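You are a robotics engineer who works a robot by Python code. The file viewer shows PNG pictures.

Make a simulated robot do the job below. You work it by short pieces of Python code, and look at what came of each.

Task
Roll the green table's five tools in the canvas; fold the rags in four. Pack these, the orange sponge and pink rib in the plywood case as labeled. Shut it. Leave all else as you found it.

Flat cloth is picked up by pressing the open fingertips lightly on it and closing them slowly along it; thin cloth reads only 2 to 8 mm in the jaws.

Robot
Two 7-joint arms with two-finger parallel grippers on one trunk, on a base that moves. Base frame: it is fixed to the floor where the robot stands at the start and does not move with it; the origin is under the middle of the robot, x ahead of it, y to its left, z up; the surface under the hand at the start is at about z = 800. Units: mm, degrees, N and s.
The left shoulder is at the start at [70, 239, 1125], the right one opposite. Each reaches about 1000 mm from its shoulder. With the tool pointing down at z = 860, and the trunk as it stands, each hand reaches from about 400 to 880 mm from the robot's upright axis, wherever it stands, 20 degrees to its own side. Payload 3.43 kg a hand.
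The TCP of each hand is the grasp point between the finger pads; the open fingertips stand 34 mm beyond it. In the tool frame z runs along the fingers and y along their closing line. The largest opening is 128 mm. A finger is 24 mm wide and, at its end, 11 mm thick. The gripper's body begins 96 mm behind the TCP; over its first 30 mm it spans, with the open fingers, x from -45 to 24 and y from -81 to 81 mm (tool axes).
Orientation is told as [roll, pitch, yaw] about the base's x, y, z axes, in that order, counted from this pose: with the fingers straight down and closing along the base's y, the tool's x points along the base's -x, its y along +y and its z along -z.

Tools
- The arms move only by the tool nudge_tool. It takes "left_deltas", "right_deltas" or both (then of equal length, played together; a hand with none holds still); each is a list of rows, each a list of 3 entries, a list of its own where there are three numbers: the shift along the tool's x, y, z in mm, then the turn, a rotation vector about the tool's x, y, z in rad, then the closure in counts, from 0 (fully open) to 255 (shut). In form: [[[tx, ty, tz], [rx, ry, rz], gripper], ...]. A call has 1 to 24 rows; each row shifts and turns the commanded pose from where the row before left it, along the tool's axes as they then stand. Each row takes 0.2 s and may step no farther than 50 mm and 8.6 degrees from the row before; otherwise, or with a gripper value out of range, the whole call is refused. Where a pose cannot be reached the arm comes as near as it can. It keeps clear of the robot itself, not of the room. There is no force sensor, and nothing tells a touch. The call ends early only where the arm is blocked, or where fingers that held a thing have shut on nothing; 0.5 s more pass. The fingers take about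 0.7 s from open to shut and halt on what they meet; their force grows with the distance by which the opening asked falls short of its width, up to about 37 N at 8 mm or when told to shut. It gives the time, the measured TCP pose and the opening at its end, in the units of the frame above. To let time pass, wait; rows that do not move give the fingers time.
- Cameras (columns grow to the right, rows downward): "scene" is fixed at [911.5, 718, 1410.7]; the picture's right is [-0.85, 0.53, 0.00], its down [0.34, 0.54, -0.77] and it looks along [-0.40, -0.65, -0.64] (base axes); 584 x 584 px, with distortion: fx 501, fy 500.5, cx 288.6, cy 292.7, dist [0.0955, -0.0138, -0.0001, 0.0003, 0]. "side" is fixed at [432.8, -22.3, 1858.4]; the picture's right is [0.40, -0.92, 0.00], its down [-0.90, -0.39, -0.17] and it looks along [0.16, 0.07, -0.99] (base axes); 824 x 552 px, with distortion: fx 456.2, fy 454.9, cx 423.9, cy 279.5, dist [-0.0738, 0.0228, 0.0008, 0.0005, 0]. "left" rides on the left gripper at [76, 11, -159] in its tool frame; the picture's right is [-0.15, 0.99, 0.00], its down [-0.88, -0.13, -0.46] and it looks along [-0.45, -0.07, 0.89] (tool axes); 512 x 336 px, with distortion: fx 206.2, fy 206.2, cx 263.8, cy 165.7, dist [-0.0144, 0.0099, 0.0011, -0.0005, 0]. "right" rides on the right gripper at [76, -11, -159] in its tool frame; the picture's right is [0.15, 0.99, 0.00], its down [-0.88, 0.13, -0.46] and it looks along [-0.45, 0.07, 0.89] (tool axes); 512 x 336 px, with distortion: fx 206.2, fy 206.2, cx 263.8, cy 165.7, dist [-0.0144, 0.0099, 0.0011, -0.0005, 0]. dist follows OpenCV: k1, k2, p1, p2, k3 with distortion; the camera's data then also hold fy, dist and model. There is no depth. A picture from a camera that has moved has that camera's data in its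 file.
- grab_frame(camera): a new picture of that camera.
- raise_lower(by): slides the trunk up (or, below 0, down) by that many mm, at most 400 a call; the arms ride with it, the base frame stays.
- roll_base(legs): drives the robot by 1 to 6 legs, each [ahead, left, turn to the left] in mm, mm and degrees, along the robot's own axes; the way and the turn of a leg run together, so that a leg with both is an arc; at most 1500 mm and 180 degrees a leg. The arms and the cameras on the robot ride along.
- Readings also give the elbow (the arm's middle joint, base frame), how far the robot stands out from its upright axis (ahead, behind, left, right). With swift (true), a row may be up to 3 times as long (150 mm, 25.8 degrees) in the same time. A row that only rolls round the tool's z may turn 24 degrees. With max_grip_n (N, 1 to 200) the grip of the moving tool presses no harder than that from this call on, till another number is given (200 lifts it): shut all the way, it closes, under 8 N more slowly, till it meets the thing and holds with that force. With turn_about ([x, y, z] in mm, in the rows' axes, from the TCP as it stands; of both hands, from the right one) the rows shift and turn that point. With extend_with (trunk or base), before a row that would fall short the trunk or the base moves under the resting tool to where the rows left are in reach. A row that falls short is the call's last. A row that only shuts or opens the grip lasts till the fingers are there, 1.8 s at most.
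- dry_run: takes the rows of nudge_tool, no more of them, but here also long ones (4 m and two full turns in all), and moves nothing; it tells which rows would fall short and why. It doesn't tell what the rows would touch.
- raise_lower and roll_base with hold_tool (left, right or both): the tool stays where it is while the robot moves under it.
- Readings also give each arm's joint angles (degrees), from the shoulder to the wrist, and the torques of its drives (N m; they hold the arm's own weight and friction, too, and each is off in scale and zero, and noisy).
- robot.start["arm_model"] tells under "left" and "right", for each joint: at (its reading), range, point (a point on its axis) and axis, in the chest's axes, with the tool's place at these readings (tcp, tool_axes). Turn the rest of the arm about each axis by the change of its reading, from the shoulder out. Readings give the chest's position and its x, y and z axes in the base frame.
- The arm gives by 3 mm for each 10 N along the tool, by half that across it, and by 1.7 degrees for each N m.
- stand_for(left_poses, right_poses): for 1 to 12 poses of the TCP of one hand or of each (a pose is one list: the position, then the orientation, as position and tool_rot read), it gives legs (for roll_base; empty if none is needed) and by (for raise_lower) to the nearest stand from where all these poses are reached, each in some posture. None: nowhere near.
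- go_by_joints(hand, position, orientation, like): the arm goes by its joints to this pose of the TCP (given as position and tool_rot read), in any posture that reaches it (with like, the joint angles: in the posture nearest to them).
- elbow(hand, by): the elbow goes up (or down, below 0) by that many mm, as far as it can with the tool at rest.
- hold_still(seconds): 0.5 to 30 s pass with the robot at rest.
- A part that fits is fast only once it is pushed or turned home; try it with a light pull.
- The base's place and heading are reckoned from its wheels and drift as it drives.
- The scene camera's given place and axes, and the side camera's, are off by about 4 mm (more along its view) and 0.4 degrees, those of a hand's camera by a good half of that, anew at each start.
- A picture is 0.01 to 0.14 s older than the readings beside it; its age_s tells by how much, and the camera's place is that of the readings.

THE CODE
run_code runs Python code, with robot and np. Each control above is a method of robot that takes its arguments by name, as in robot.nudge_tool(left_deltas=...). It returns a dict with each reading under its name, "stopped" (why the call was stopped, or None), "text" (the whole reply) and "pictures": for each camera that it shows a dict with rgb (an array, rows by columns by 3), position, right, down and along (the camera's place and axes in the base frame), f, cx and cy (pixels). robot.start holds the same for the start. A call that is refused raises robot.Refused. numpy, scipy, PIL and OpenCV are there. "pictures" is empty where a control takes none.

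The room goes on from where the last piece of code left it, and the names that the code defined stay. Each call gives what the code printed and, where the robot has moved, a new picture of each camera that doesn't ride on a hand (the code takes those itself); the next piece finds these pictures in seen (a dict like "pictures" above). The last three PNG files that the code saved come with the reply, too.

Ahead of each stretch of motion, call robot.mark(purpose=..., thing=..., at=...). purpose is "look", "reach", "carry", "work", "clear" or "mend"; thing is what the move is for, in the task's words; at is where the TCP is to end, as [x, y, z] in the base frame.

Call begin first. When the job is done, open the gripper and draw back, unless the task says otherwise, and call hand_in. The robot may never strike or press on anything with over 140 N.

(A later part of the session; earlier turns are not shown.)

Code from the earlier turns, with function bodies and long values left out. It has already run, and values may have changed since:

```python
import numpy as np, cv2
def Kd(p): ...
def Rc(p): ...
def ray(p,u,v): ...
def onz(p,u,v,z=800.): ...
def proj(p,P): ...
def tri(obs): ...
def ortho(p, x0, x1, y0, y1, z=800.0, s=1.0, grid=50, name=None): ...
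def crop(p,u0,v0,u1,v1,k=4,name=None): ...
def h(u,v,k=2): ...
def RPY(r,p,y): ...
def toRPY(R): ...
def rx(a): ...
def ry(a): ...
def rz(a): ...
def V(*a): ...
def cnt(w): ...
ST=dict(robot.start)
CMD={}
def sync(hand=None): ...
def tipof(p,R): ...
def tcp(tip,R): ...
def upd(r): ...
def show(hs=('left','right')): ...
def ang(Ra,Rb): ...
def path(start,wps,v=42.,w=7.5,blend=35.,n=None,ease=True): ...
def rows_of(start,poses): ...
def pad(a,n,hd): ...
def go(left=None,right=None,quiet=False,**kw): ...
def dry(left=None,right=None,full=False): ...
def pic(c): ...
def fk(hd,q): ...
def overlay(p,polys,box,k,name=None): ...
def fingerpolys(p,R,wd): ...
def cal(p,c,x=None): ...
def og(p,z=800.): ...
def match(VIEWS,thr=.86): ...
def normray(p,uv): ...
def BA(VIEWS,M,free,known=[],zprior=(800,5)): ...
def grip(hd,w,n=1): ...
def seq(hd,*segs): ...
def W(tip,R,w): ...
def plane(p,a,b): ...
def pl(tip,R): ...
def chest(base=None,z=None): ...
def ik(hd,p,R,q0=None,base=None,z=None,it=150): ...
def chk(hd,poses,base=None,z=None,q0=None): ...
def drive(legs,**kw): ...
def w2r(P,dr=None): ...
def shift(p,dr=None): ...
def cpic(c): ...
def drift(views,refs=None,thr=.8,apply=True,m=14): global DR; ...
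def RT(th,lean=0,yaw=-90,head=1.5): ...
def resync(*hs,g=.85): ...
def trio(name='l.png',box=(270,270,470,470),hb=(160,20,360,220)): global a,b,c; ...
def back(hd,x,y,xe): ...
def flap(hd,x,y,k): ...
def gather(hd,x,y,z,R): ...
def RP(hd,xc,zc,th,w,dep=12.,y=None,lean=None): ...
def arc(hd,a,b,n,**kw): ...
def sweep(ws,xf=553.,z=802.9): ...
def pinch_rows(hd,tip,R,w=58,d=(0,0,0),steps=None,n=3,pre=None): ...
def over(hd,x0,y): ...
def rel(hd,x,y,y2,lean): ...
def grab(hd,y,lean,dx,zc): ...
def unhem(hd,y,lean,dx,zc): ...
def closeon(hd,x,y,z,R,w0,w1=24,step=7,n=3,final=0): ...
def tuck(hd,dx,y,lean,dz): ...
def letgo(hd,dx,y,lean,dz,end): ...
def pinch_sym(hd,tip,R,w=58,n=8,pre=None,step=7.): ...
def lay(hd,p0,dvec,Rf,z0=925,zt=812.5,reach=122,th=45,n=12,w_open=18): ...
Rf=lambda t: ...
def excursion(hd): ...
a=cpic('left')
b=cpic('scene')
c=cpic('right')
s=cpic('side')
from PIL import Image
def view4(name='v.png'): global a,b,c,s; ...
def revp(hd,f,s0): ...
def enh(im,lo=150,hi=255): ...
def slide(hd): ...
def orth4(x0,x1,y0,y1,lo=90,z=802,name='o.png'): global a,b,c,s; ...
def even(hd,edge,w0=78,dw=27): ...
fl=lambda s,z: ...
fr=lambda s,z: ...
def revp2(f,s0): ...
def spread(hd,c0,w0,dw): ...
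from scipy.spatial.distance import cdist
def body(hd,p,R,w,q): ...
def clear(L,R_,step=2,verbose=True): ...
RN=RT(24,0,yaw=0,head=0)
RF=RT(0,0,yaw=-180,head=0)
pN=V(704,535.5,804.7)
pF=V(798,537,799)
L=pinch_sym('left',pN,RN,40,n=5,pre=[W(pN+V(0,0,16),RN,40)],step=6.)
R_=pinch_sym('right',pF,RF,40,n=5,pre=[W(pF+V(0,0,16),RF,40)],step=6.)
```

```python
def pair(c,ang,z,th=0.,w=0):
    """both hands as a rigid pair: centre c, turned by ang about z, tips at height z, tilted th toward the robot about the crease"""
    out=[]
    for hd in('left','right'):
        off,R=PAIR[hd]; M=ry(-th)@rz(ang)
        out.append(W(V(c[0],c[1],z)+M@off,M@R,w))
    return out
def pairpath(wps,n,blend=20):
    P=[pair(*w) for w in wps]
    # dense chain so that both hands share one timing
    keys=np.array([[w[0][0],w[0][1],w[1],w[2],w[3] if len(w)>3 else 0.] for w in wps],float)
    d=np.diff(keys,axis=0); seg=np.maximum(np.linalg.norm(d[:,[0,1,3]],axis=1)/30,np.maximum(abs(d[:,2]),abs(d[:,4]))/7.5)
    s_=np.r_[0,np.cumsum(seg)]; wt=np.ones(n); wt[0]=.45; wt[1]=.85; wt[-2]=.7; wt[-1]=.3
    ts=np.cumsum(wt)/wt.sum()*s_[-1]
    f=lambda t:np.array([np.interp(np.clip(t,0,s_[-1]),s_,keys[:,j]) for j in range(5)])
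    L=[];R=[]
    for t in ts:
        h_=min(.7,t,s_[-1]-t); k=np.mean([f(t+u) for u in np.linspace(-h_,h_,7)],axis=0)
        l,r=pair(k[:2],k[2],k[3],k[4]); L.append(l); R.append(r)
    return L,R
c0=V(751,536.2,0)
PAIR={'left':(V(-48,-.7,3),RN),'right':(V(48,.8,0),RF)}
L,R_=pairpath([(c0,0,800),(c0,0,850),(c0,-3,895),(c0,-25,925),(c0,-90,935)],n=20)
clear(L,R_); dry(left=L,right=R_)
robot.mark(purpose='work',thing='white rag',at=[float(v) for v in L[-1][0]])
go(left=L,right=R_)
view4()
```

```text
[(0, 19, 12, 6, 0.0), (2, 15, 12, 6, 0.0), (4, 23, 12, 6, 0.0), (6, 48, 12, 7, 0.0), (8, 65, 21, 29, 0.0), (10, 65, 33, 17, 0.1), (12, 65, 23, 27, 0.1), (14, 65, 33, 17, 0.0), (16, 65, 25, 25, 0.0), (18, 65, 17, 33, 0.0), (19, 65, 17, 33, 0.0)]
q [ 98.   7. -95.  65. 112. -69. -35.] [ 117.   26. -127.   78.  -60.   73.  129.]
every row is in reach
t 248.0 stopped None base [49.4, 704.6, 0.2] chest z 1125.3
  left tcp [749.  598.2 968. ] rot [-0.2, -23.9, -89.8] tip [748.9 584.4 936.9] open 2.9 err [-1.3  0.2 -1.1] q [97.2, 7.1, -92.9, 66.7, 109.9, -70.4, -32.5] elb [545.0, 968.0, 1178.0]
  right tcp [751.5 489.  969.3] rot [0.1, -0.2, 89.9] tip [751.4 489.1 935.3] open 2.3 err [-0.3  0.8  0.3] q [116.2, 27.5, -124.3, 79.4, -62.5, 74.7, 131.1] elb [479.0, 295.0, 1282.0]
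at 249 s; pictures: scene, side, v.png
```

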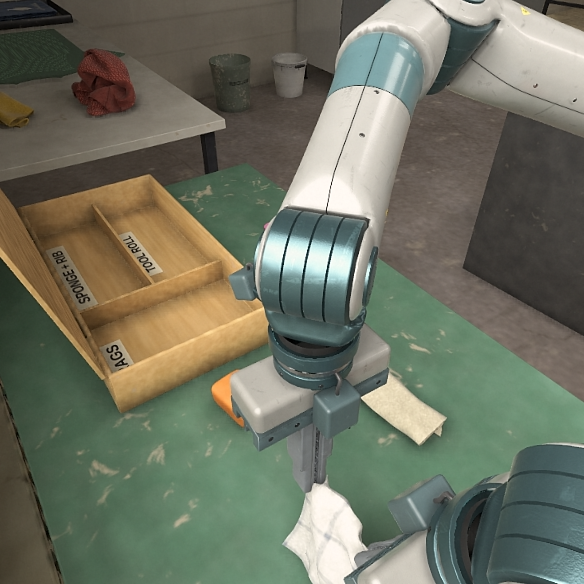

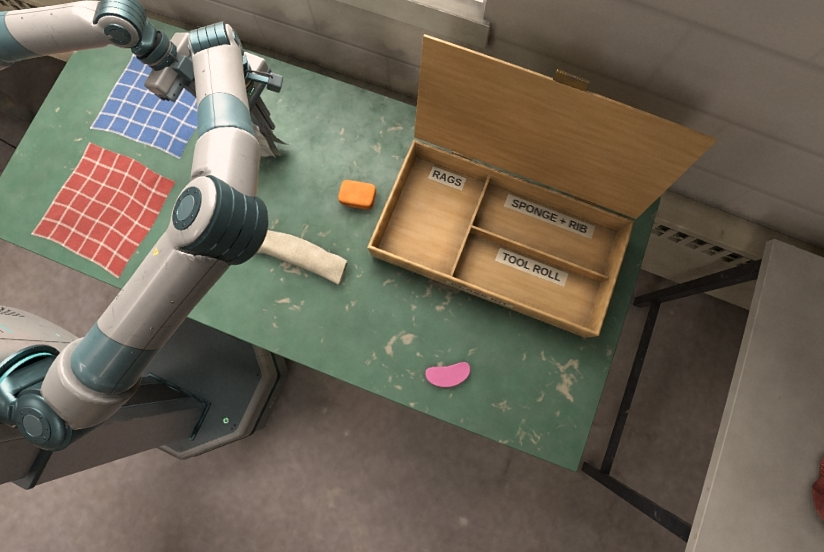

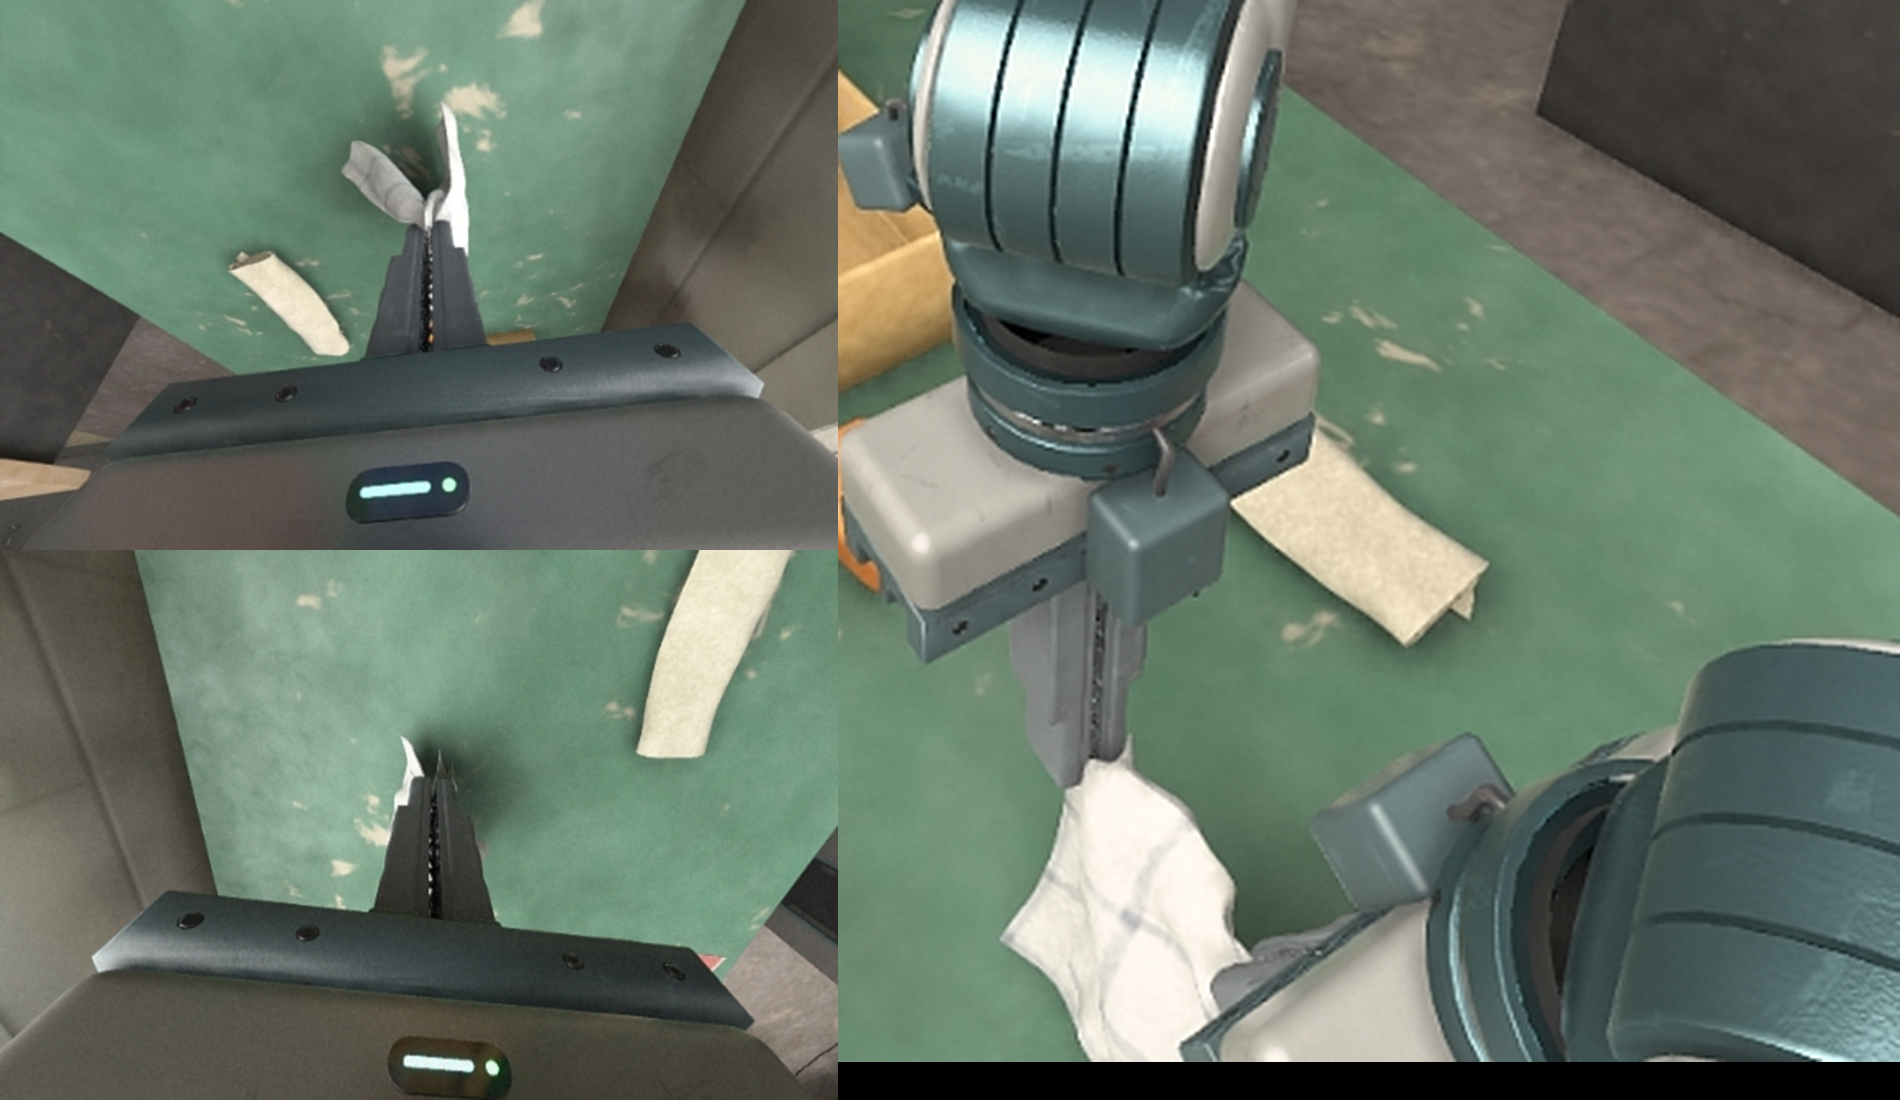

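```python
cc=lambda s:V(751-s,536.2,0)
L,R_=pairpath([(cc(0),-90,935,0),(cc(16),-90,922,18),(cc(52),-90,897,28),(cc(95),-90,855,37),(cc(132),-90,813,43)],n=15)
for ds,z,w in((.7,813,0),(1.5,815,18),(3.5,817.5,18)):
    l,r=pair(cc(132+ds),-90,z,43,w); L.append(l); R_.append(r)
clear(L,R_); dry(left=L,right=R_)
robot.mark(purpose='work',thing='white rag',at=[float(v) for v in L[-1][0]])
go(left=L[:-2],right=R_[:-2])
view4(); orth4(570,800,380,700,lo=60,z=805)
```

```text
[(0, 65, 27, 23, 0.0), (2, 65, 17, 33, 0.0), (4, 65, 17, 33, 0.0), (6, 65, 25, 25, 0.0), (8, 65, 21, 29, 0.0), (10, 65, 17, 33, 0.1), (12, 65, 17, 33, 0.0), (14, 65, 25, 25, 0.0), (16, 65, 25, 25, 0.0), (17, 65, 25, 25, 0.0)]
q [  90.   11. -112.  123.   27.  -71.   32.] [  58.   50.  -75.  140. -153.   93.  171.]
every row is in reach
t 252.6 stopped None base [49.4, 704.6, 0.1] chest z 1125.6
  left tcp [592.9 598.3 836.7] rot [45.9, -17.3, -107.2] tip [614.1 584.4 814.1] open 2.9 err [-1.7  0.3 -0.7] q [90.0, 10.5, -113.1, 123.1, 25.3, -71.3, 32.9] elb [546.0, 996.0, 1113.0]
  right tcp [595.  488.8 838.9] rot [-42.9, 0.1, 90.0] tip [618.1 488.8 814. ] open 2.3 err [-0.7  0.6  0.5] q [59.0, 50.6, -76.3, 140.3, -153.7, 93.0, 171.6] elb [377.0, 158.0, 980.0]
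at 253 s; pictures: scene, side, v.png, o.png
```

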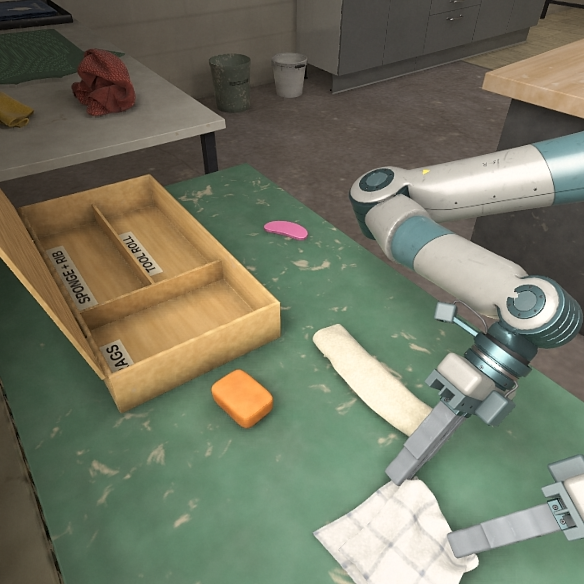

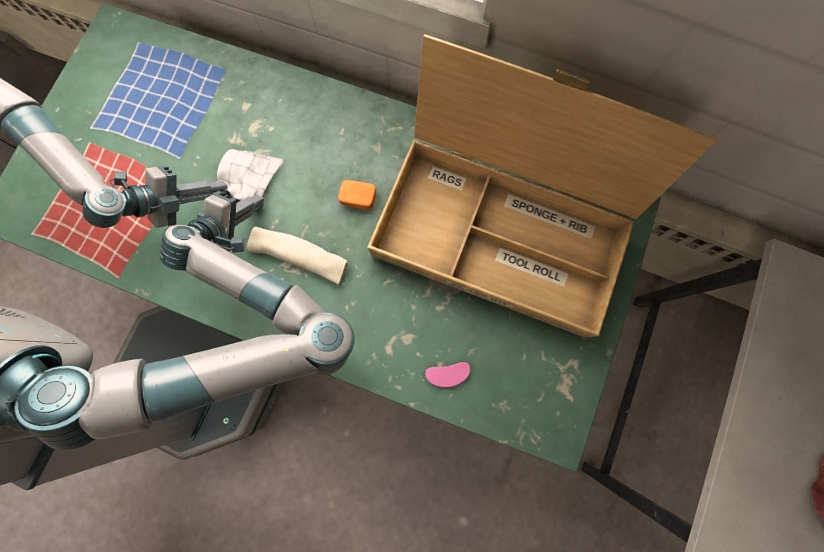

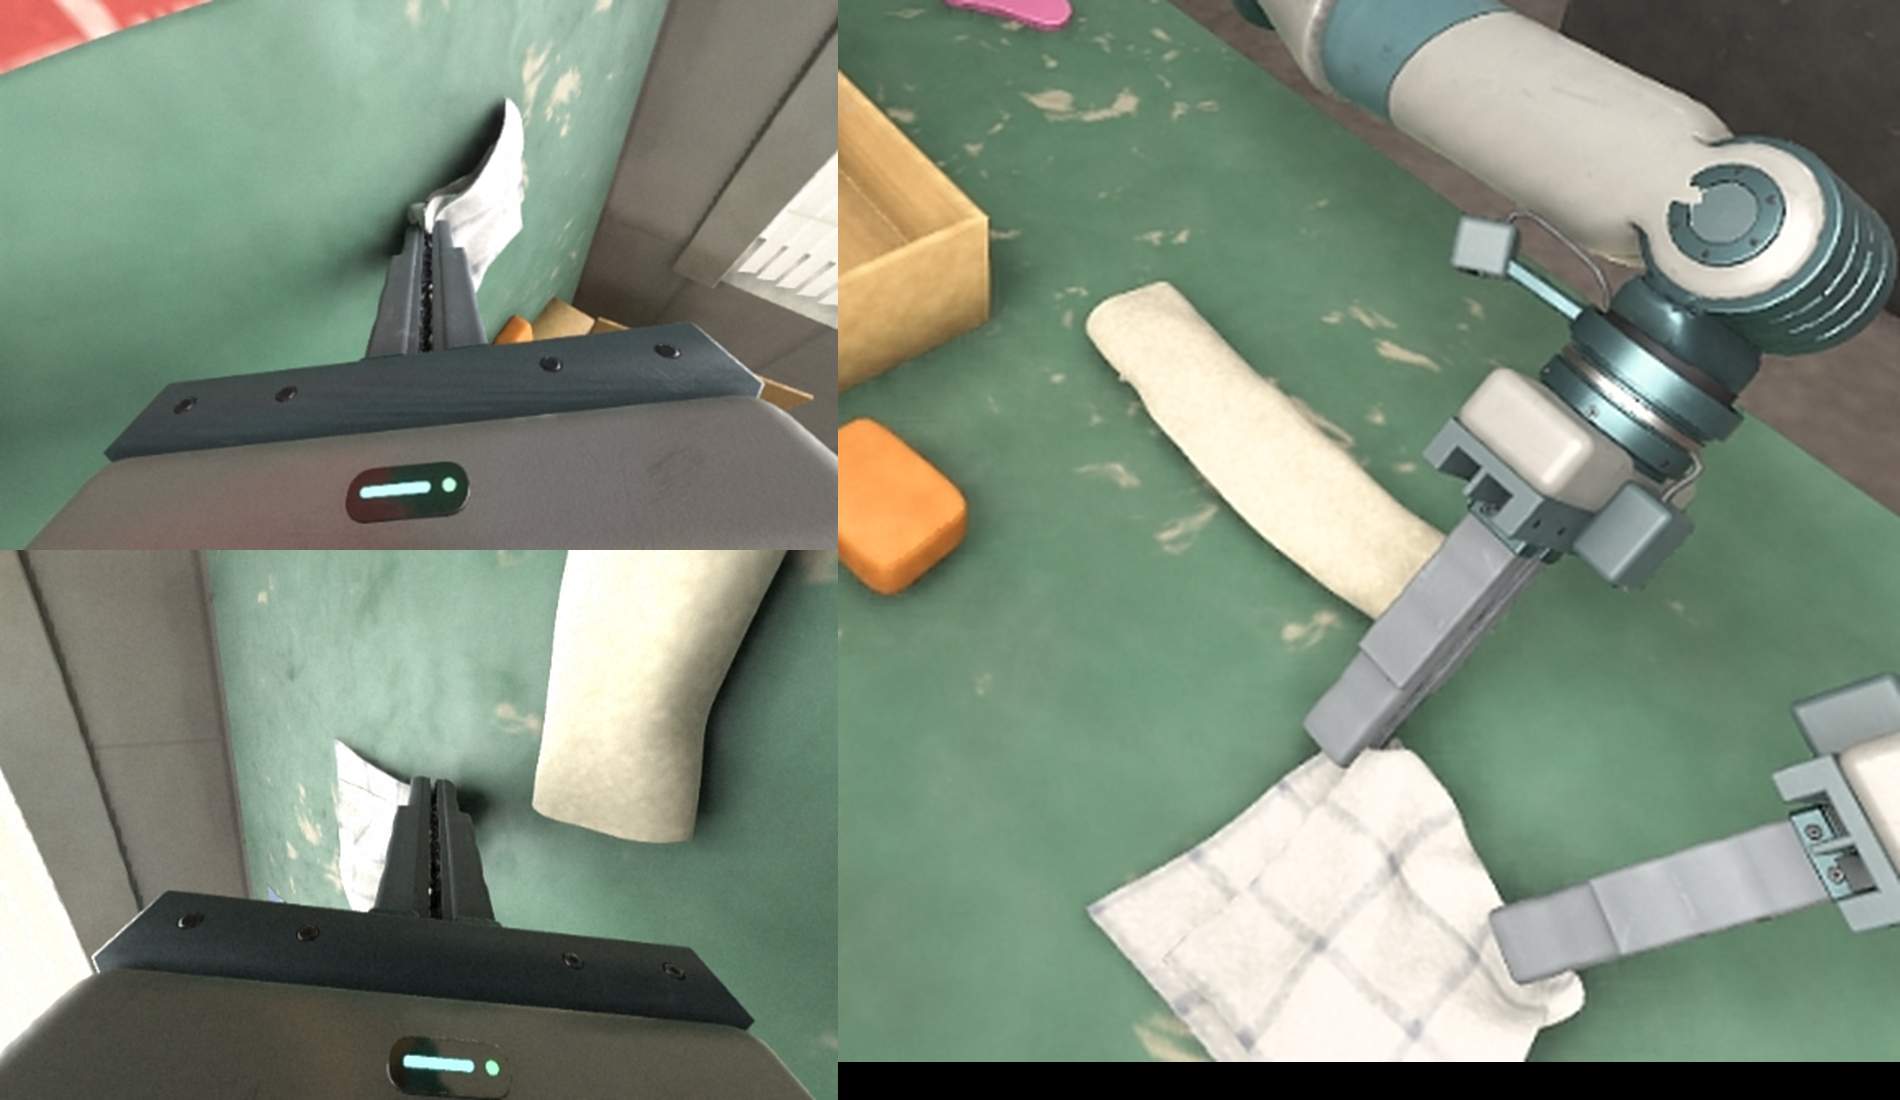

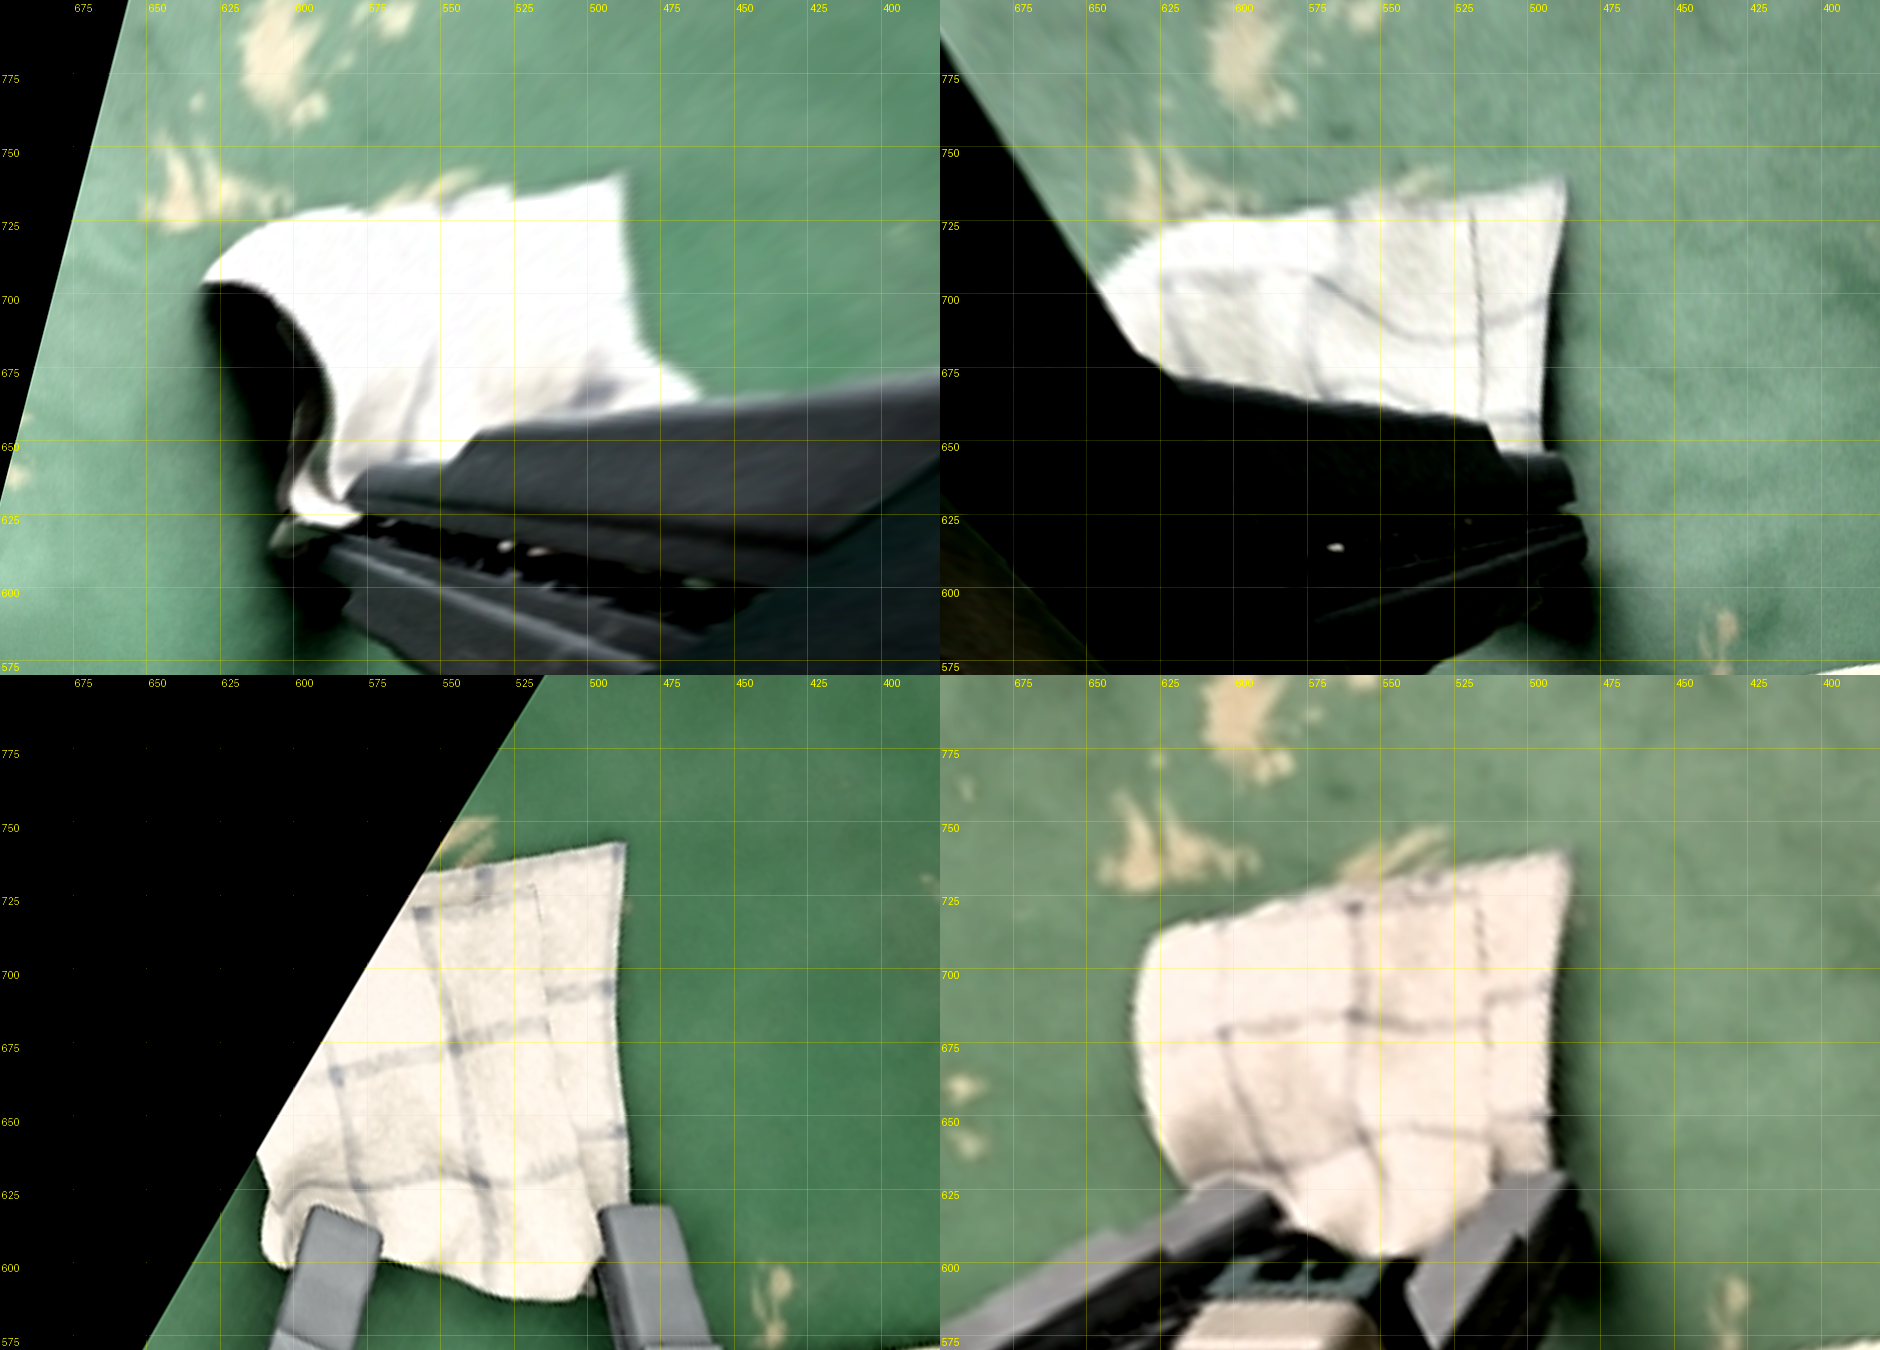

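```python
def gam(im,g=.55):
    A=np.asarray(im).astype(float)/255; return Image.fromarray((A**g*255).astype(np.uint8))
im=Image.new('RGB',(1900,960))
im.paste(gam(crop(a,225,45,345,185,6)),(0,0)); im.paste(gam(crop(c,190,100,290,240,6),.9),(730,0)); im.paste(crop(s,205,135,295,215,6),(1340,0))
im.paste(crop(b,300,460,490,584,3),(1330,500))
im.save('z.png')
```

```text
at 253 s; pictures: z.png
```

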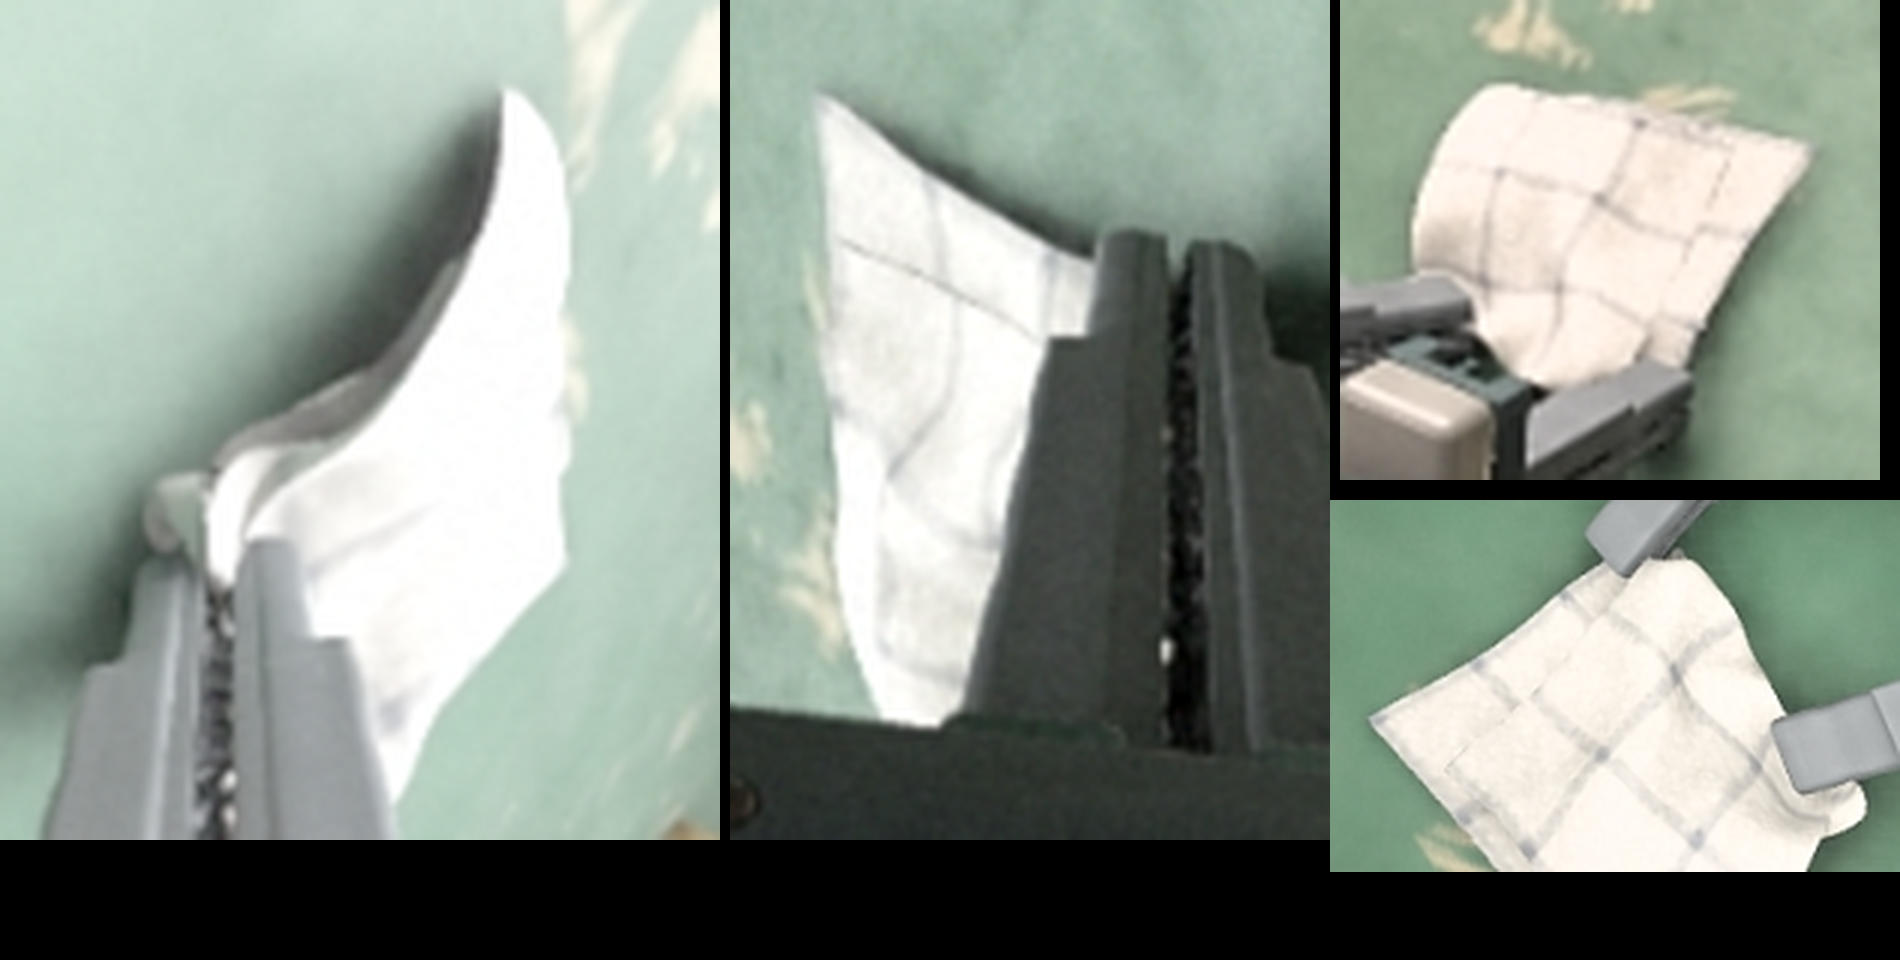

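```python
def draw_out(hd,d=34,w=18,start=None):
    p,R,_=start or CMD[hd]; return (p-R[:,2]*d+V(0,0,4),R,w)
tail=(L[-2:],R_[-2:])
def chain(start,wps,**kw): return path(tuple(start),wps,**kw)
L=list(tail[0]); R_=list(tail[1])
L+=chain(L[-1],[draw_out('left',start=L[-1]),W(V(610,680,900),RT(22,-10,yaw=-90,head=2),30),W(V(680,800,910),RT(8,-3,yaw=-90,head=2),40)],n=16,blend=20)
R_+=chain(R_[-1],[draw_out('right',start=R_[-1]),W(V(600,500,895),RT(24,0,yaw=-250,head=2),30),W(V(670,570,915),RT(8,0,yaw=-195,head=2),40)],n=16,blend=20)
clear(L,R_); dry(left=L,right=R_)
robot.mark(purpose='clear',thing='white rag',at=[float(v) for v in L[-1][0]])
go(left=L,right=R_)
view4(); orth4(570,800,420,700,lo=40,z=805)
```

```text
[(0, 65, 25, 25, 0.1), (2, 68, 17, 33, 0.0), (4, 75, 33, 17, 0.1), (6, 73, 33, 17, 0.0), (8, 68, 33, 17, 0.0), (10, 63, 31, 17, 0.0), (12, 73, 27, 17, 0.0), (14, 87, 25, 17, 0.0), (16, 100, 21, 17, 0.1), (17, 102, 21, 17, 0.0)]
q [ 108.   27. -107.  101.   97.  -73.  -17.] [ 132.   15. -146.  104.  -57.   44.   70.]
right hand would fall short: row 4 (row 4: joint 4 at its end (1 is at the shoulder); short by 13.0 mm and 1.0 degrees; another posture of the arm reaches the last pose; with extend_with the robot looks for a place from which the rows are in reach)
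t 254.6 stopped None base [49.4, 704.6, 0.1] chest z 1125.6
  left tcp [574.4 609.8 861.4] rot [45.8, -17.3, -107.2] tip [595.6 595.9 838.8] open 17.8 err [-100.8 -191.8  -82.2] q [92.0, 11.6, -111.5, 128.0, 27.5, -74.5, 33.6] elb [545.0, 1004.0, 1129.0]
  right tcp [577.7 488.8 865.7] rot [-42.5, 0.4, 90.6] tip [600.7 488.9 840.6] open 18.4 err [-87.6 -81.  -83. ] q [57.8, 50.2, -70.2, 144.4, -149.9, 98.4, 169.7] elb [376.0, 160.0, 977.0]
at 255 s; pictures: scene, side, v.png, o.png
```

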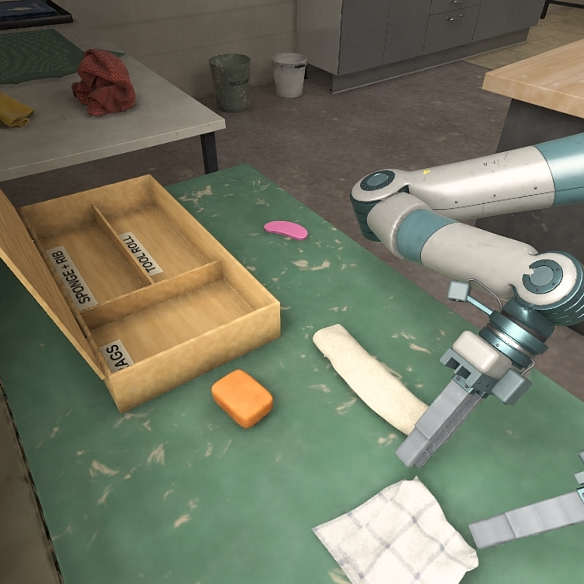

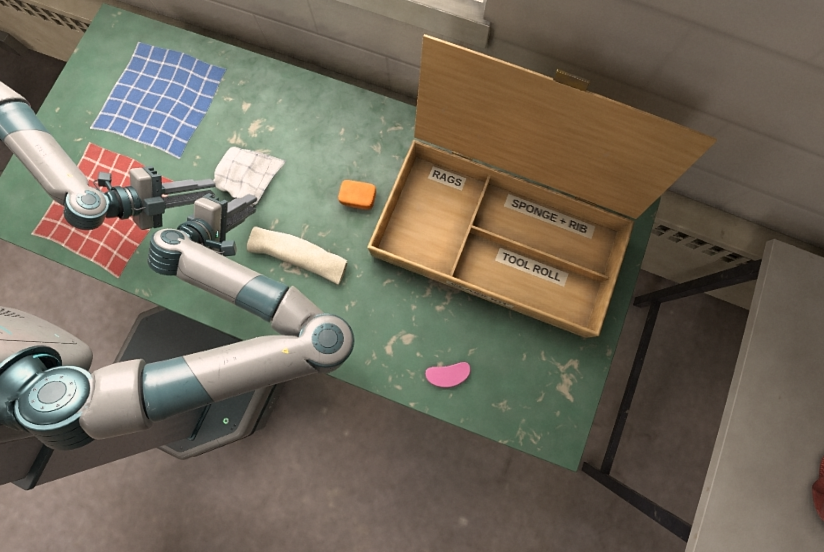

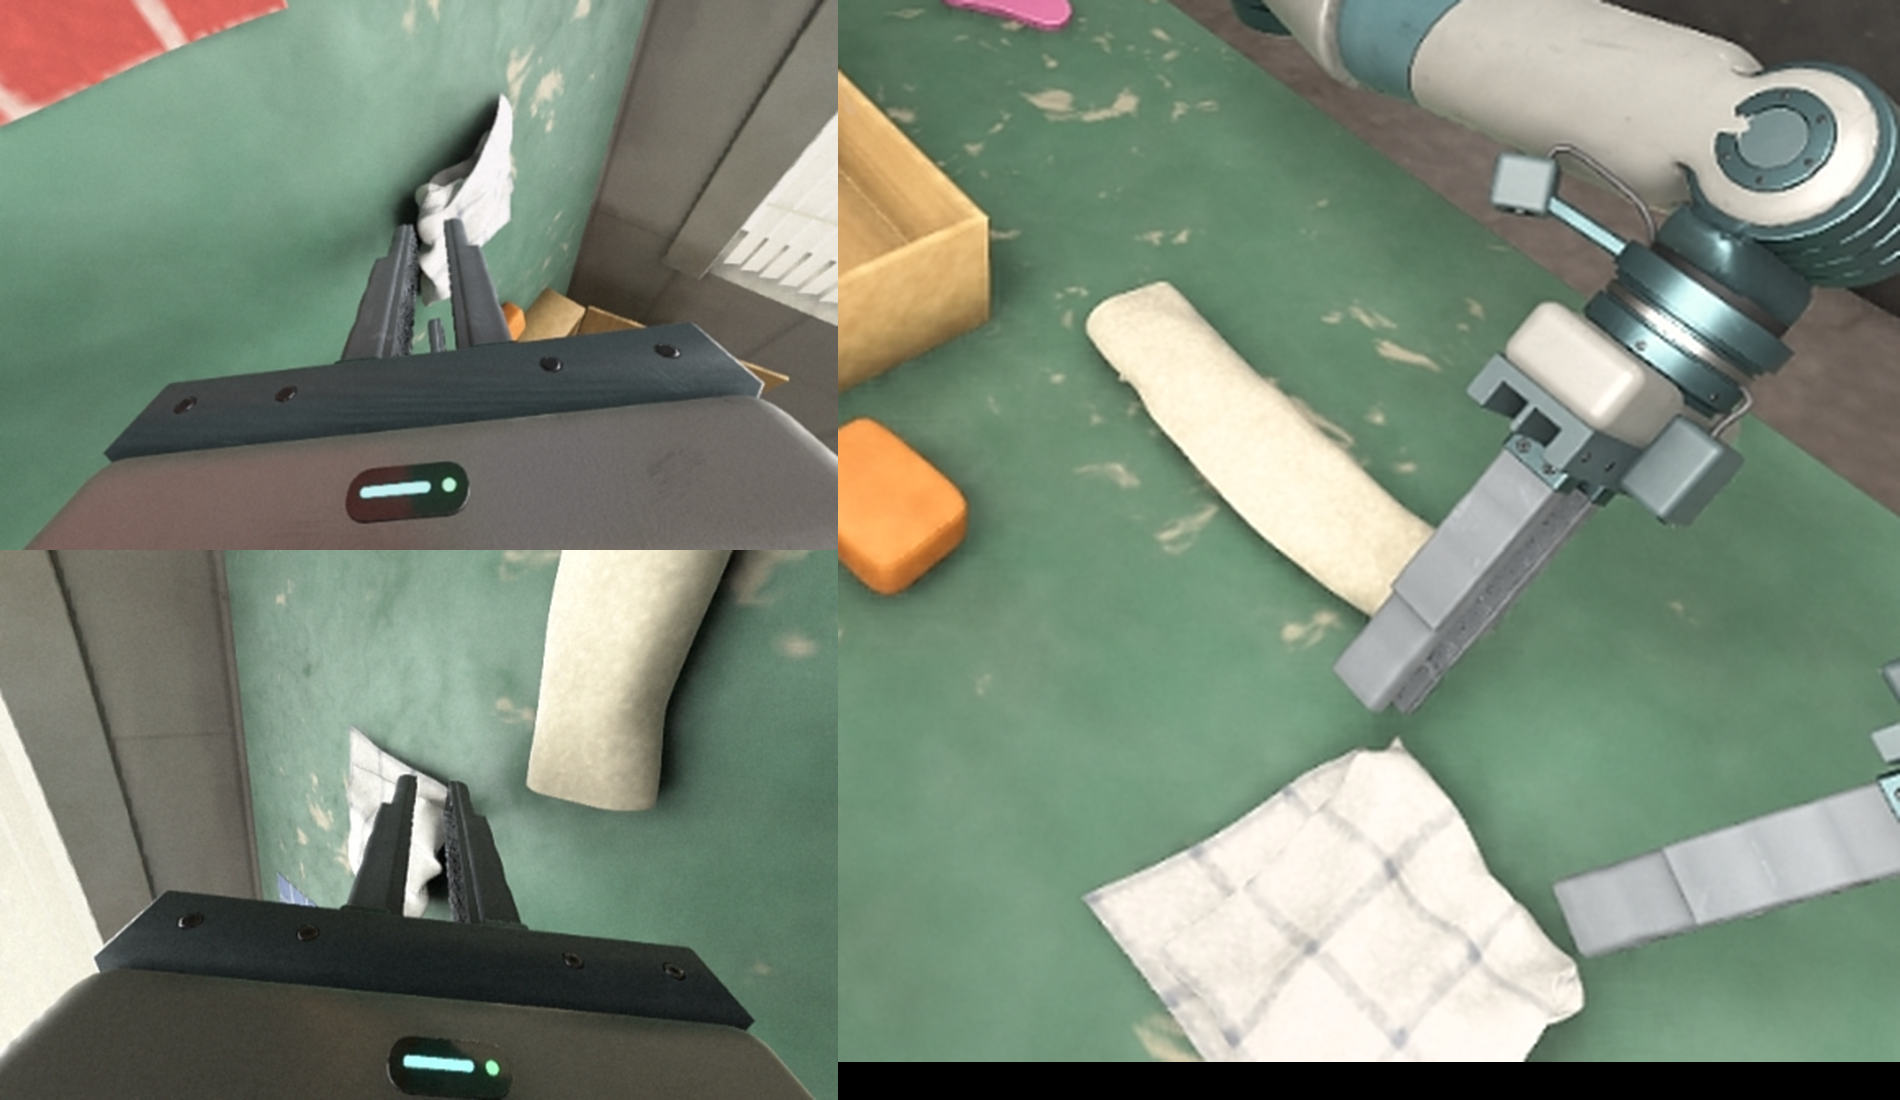

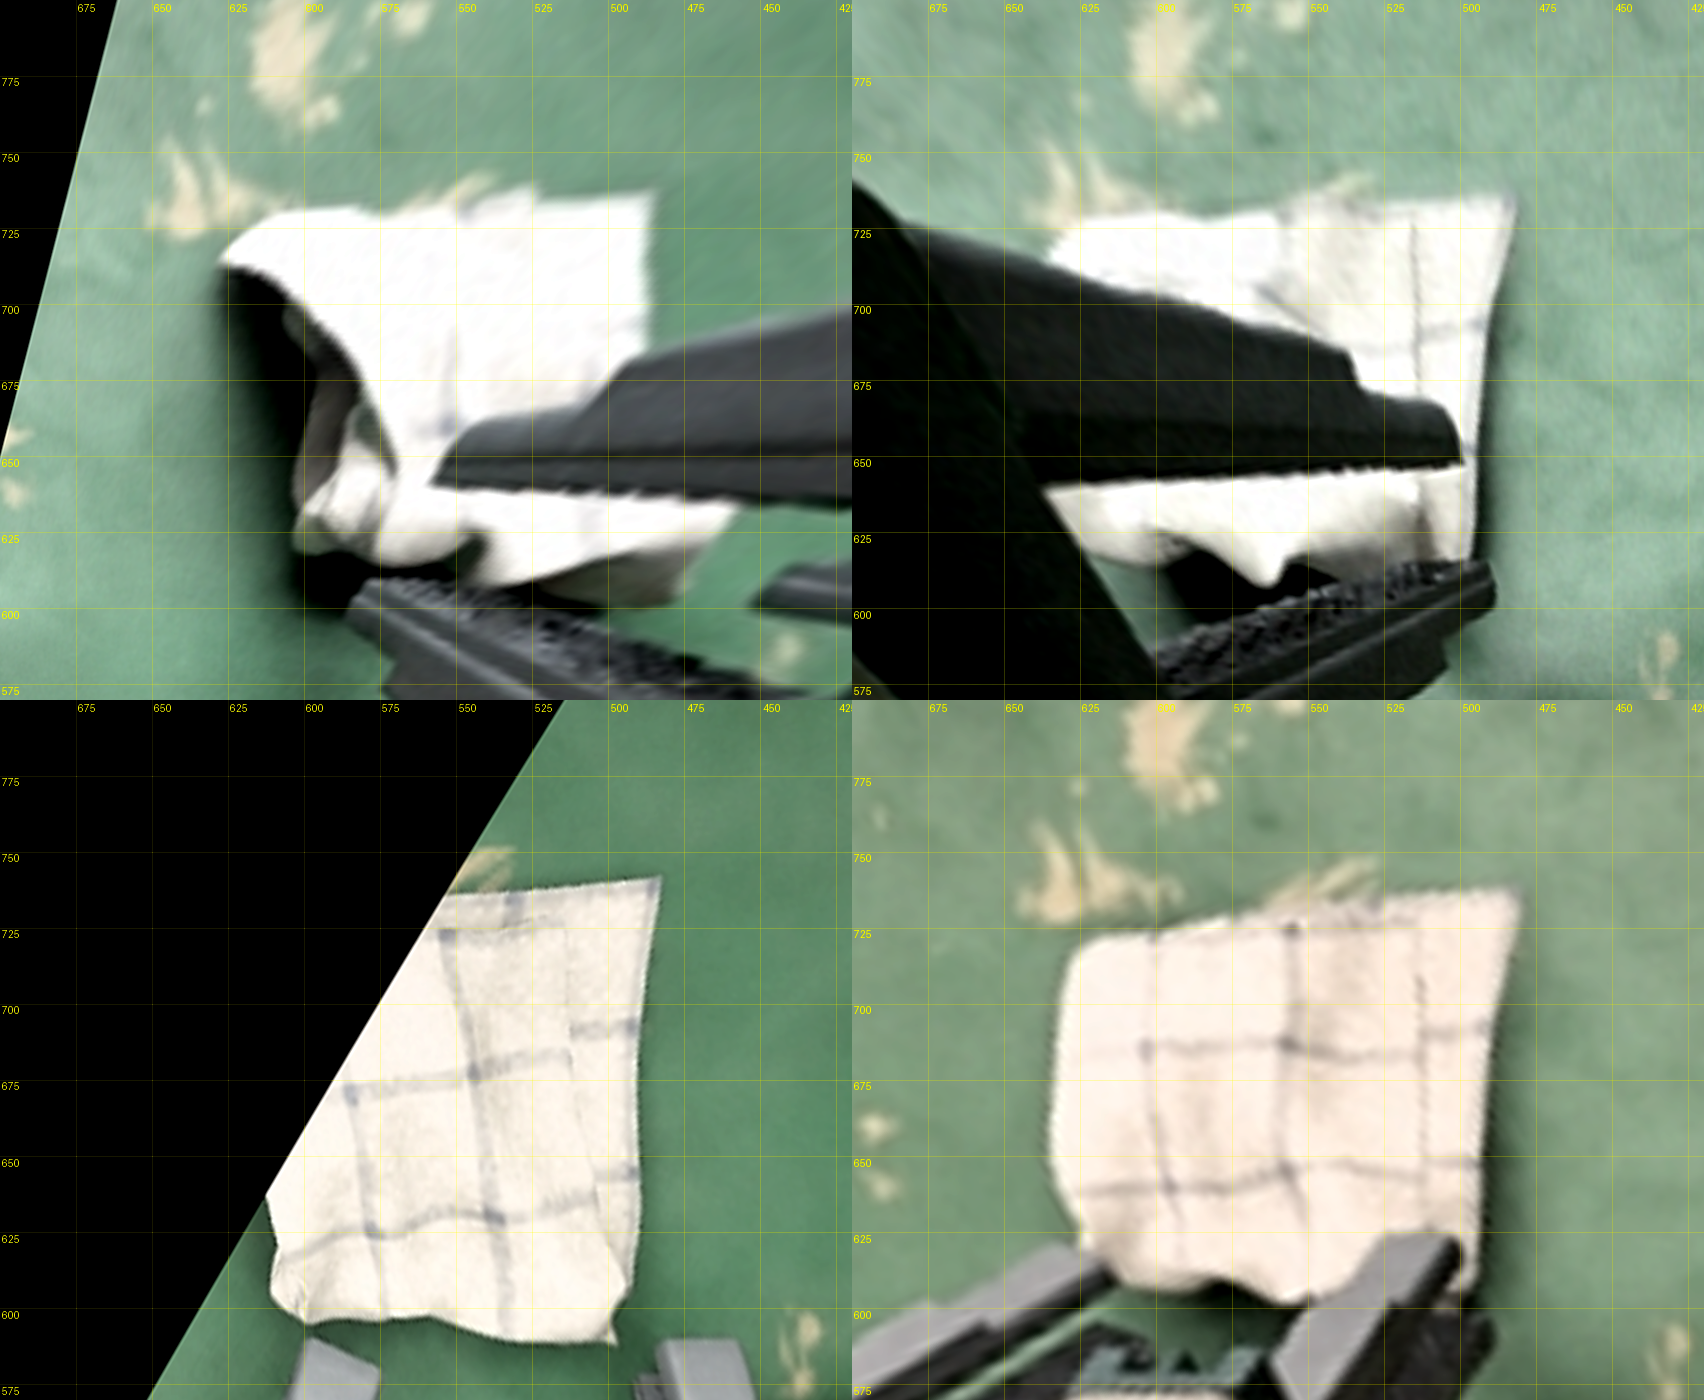

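```python
sync(); CMD['left'][2]=18; CMD['right'][2]=18
_go=go
def go(left=None,right=None,quiet=False,check=True,**kw):
    if check:
        D={k:list(v) for k,v in (('left',left),('right',right)) if v}
        n=max(len(v) for v in D.values()); D={k:pad(v,n,k) for k,v in D.items()}
        idx=np.unique(np.linspace(0,n-1,min(n,24)).round().astype(int))
        r=robot.dry_run(**{k+'_deltas':rows_of(CMD[k],[v[i] for i in idx]) for k,v in D.items()})
        if 'every row is in reach' not in r['text']: print(r['text']); raise RuntimeError('dry run short; nothing moved')
    r=_go(left=left,right=right,quiet=quiet,**kw)
    for k,v in (('left',left),('right',right)):
        if v and np.linalg.norm(V(*ST[k+'_position'])-CMD[k][0])>12: print(r['text'][:600]); raise RuntimeError('fell short')
    return r
RB=RT(0,0,head=3)
L=seq('left',('p',[W(V(615,650,885),RT(28,-14,yaw=-90,head=2),28),W(V(690,810,900),RT(8,-3,yaw=-90,head=2),40)],dict(n=14,blend=30)))
R_=seq('right',('p',[W(V(615,495,880),RT(28,0,yaw=-255,head=2),28),W(V(680,590,905),RT(8,0,yaw=-190,head=2),40)],dict(n=14,blend=30)))
clear(L,R_)
robot.mark(purpose='reach',thing='blue rag',at=[765,960,833])
go(left=L,right=R_)
view4(); orth4(570,800,420,700,lo=40,z=805)
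```

```text
[(0, 75, 33, 17, 0.1), (2, 73, 33, 17, 0.0), (4, 62, 33, 17, 0.0), (6, 63, 29, 17, 0.0), (8, 70, 27, 17, 0.0), (10, 81, 25, 17, 0.0), (12, 91, 21, 17, 0.0), (13, 93, 21, 17, 0.0)]
q [ 107.   28. -108.   99.   97.  -72.  -19.] [ 115.   25. -120.  101.  -78.   66.   77.]
t 258.5 stopped None base [49.4, 704.6, 0.1] chest z 1125.2
  left tcp [685.  812.1 933.8] rot [7.8, -2.8, -88.1] tip [689.7 810.6 900.2] open 38.9 err [-0.2  0.5  0.2] q [106.3, 28.1, -106.5, 100.4, 95.7, -73.9, -17.2] elb [499.0, 1122.0, 1227.0]
  right tcp [675.9 590.3 937.1] rot [-1.2, 7.4, 171.9] tip [680.3 590.4 903.4] open 39.4 err [ 0.6  0.5 -1.6] q [84.1, 28.9, -74.0, 102.0, -99.9, 101.3, 78.4] elb [507.0, 288.9, 1095.0]
at 259 s; pictures: scene, side, v.png, o.png
```

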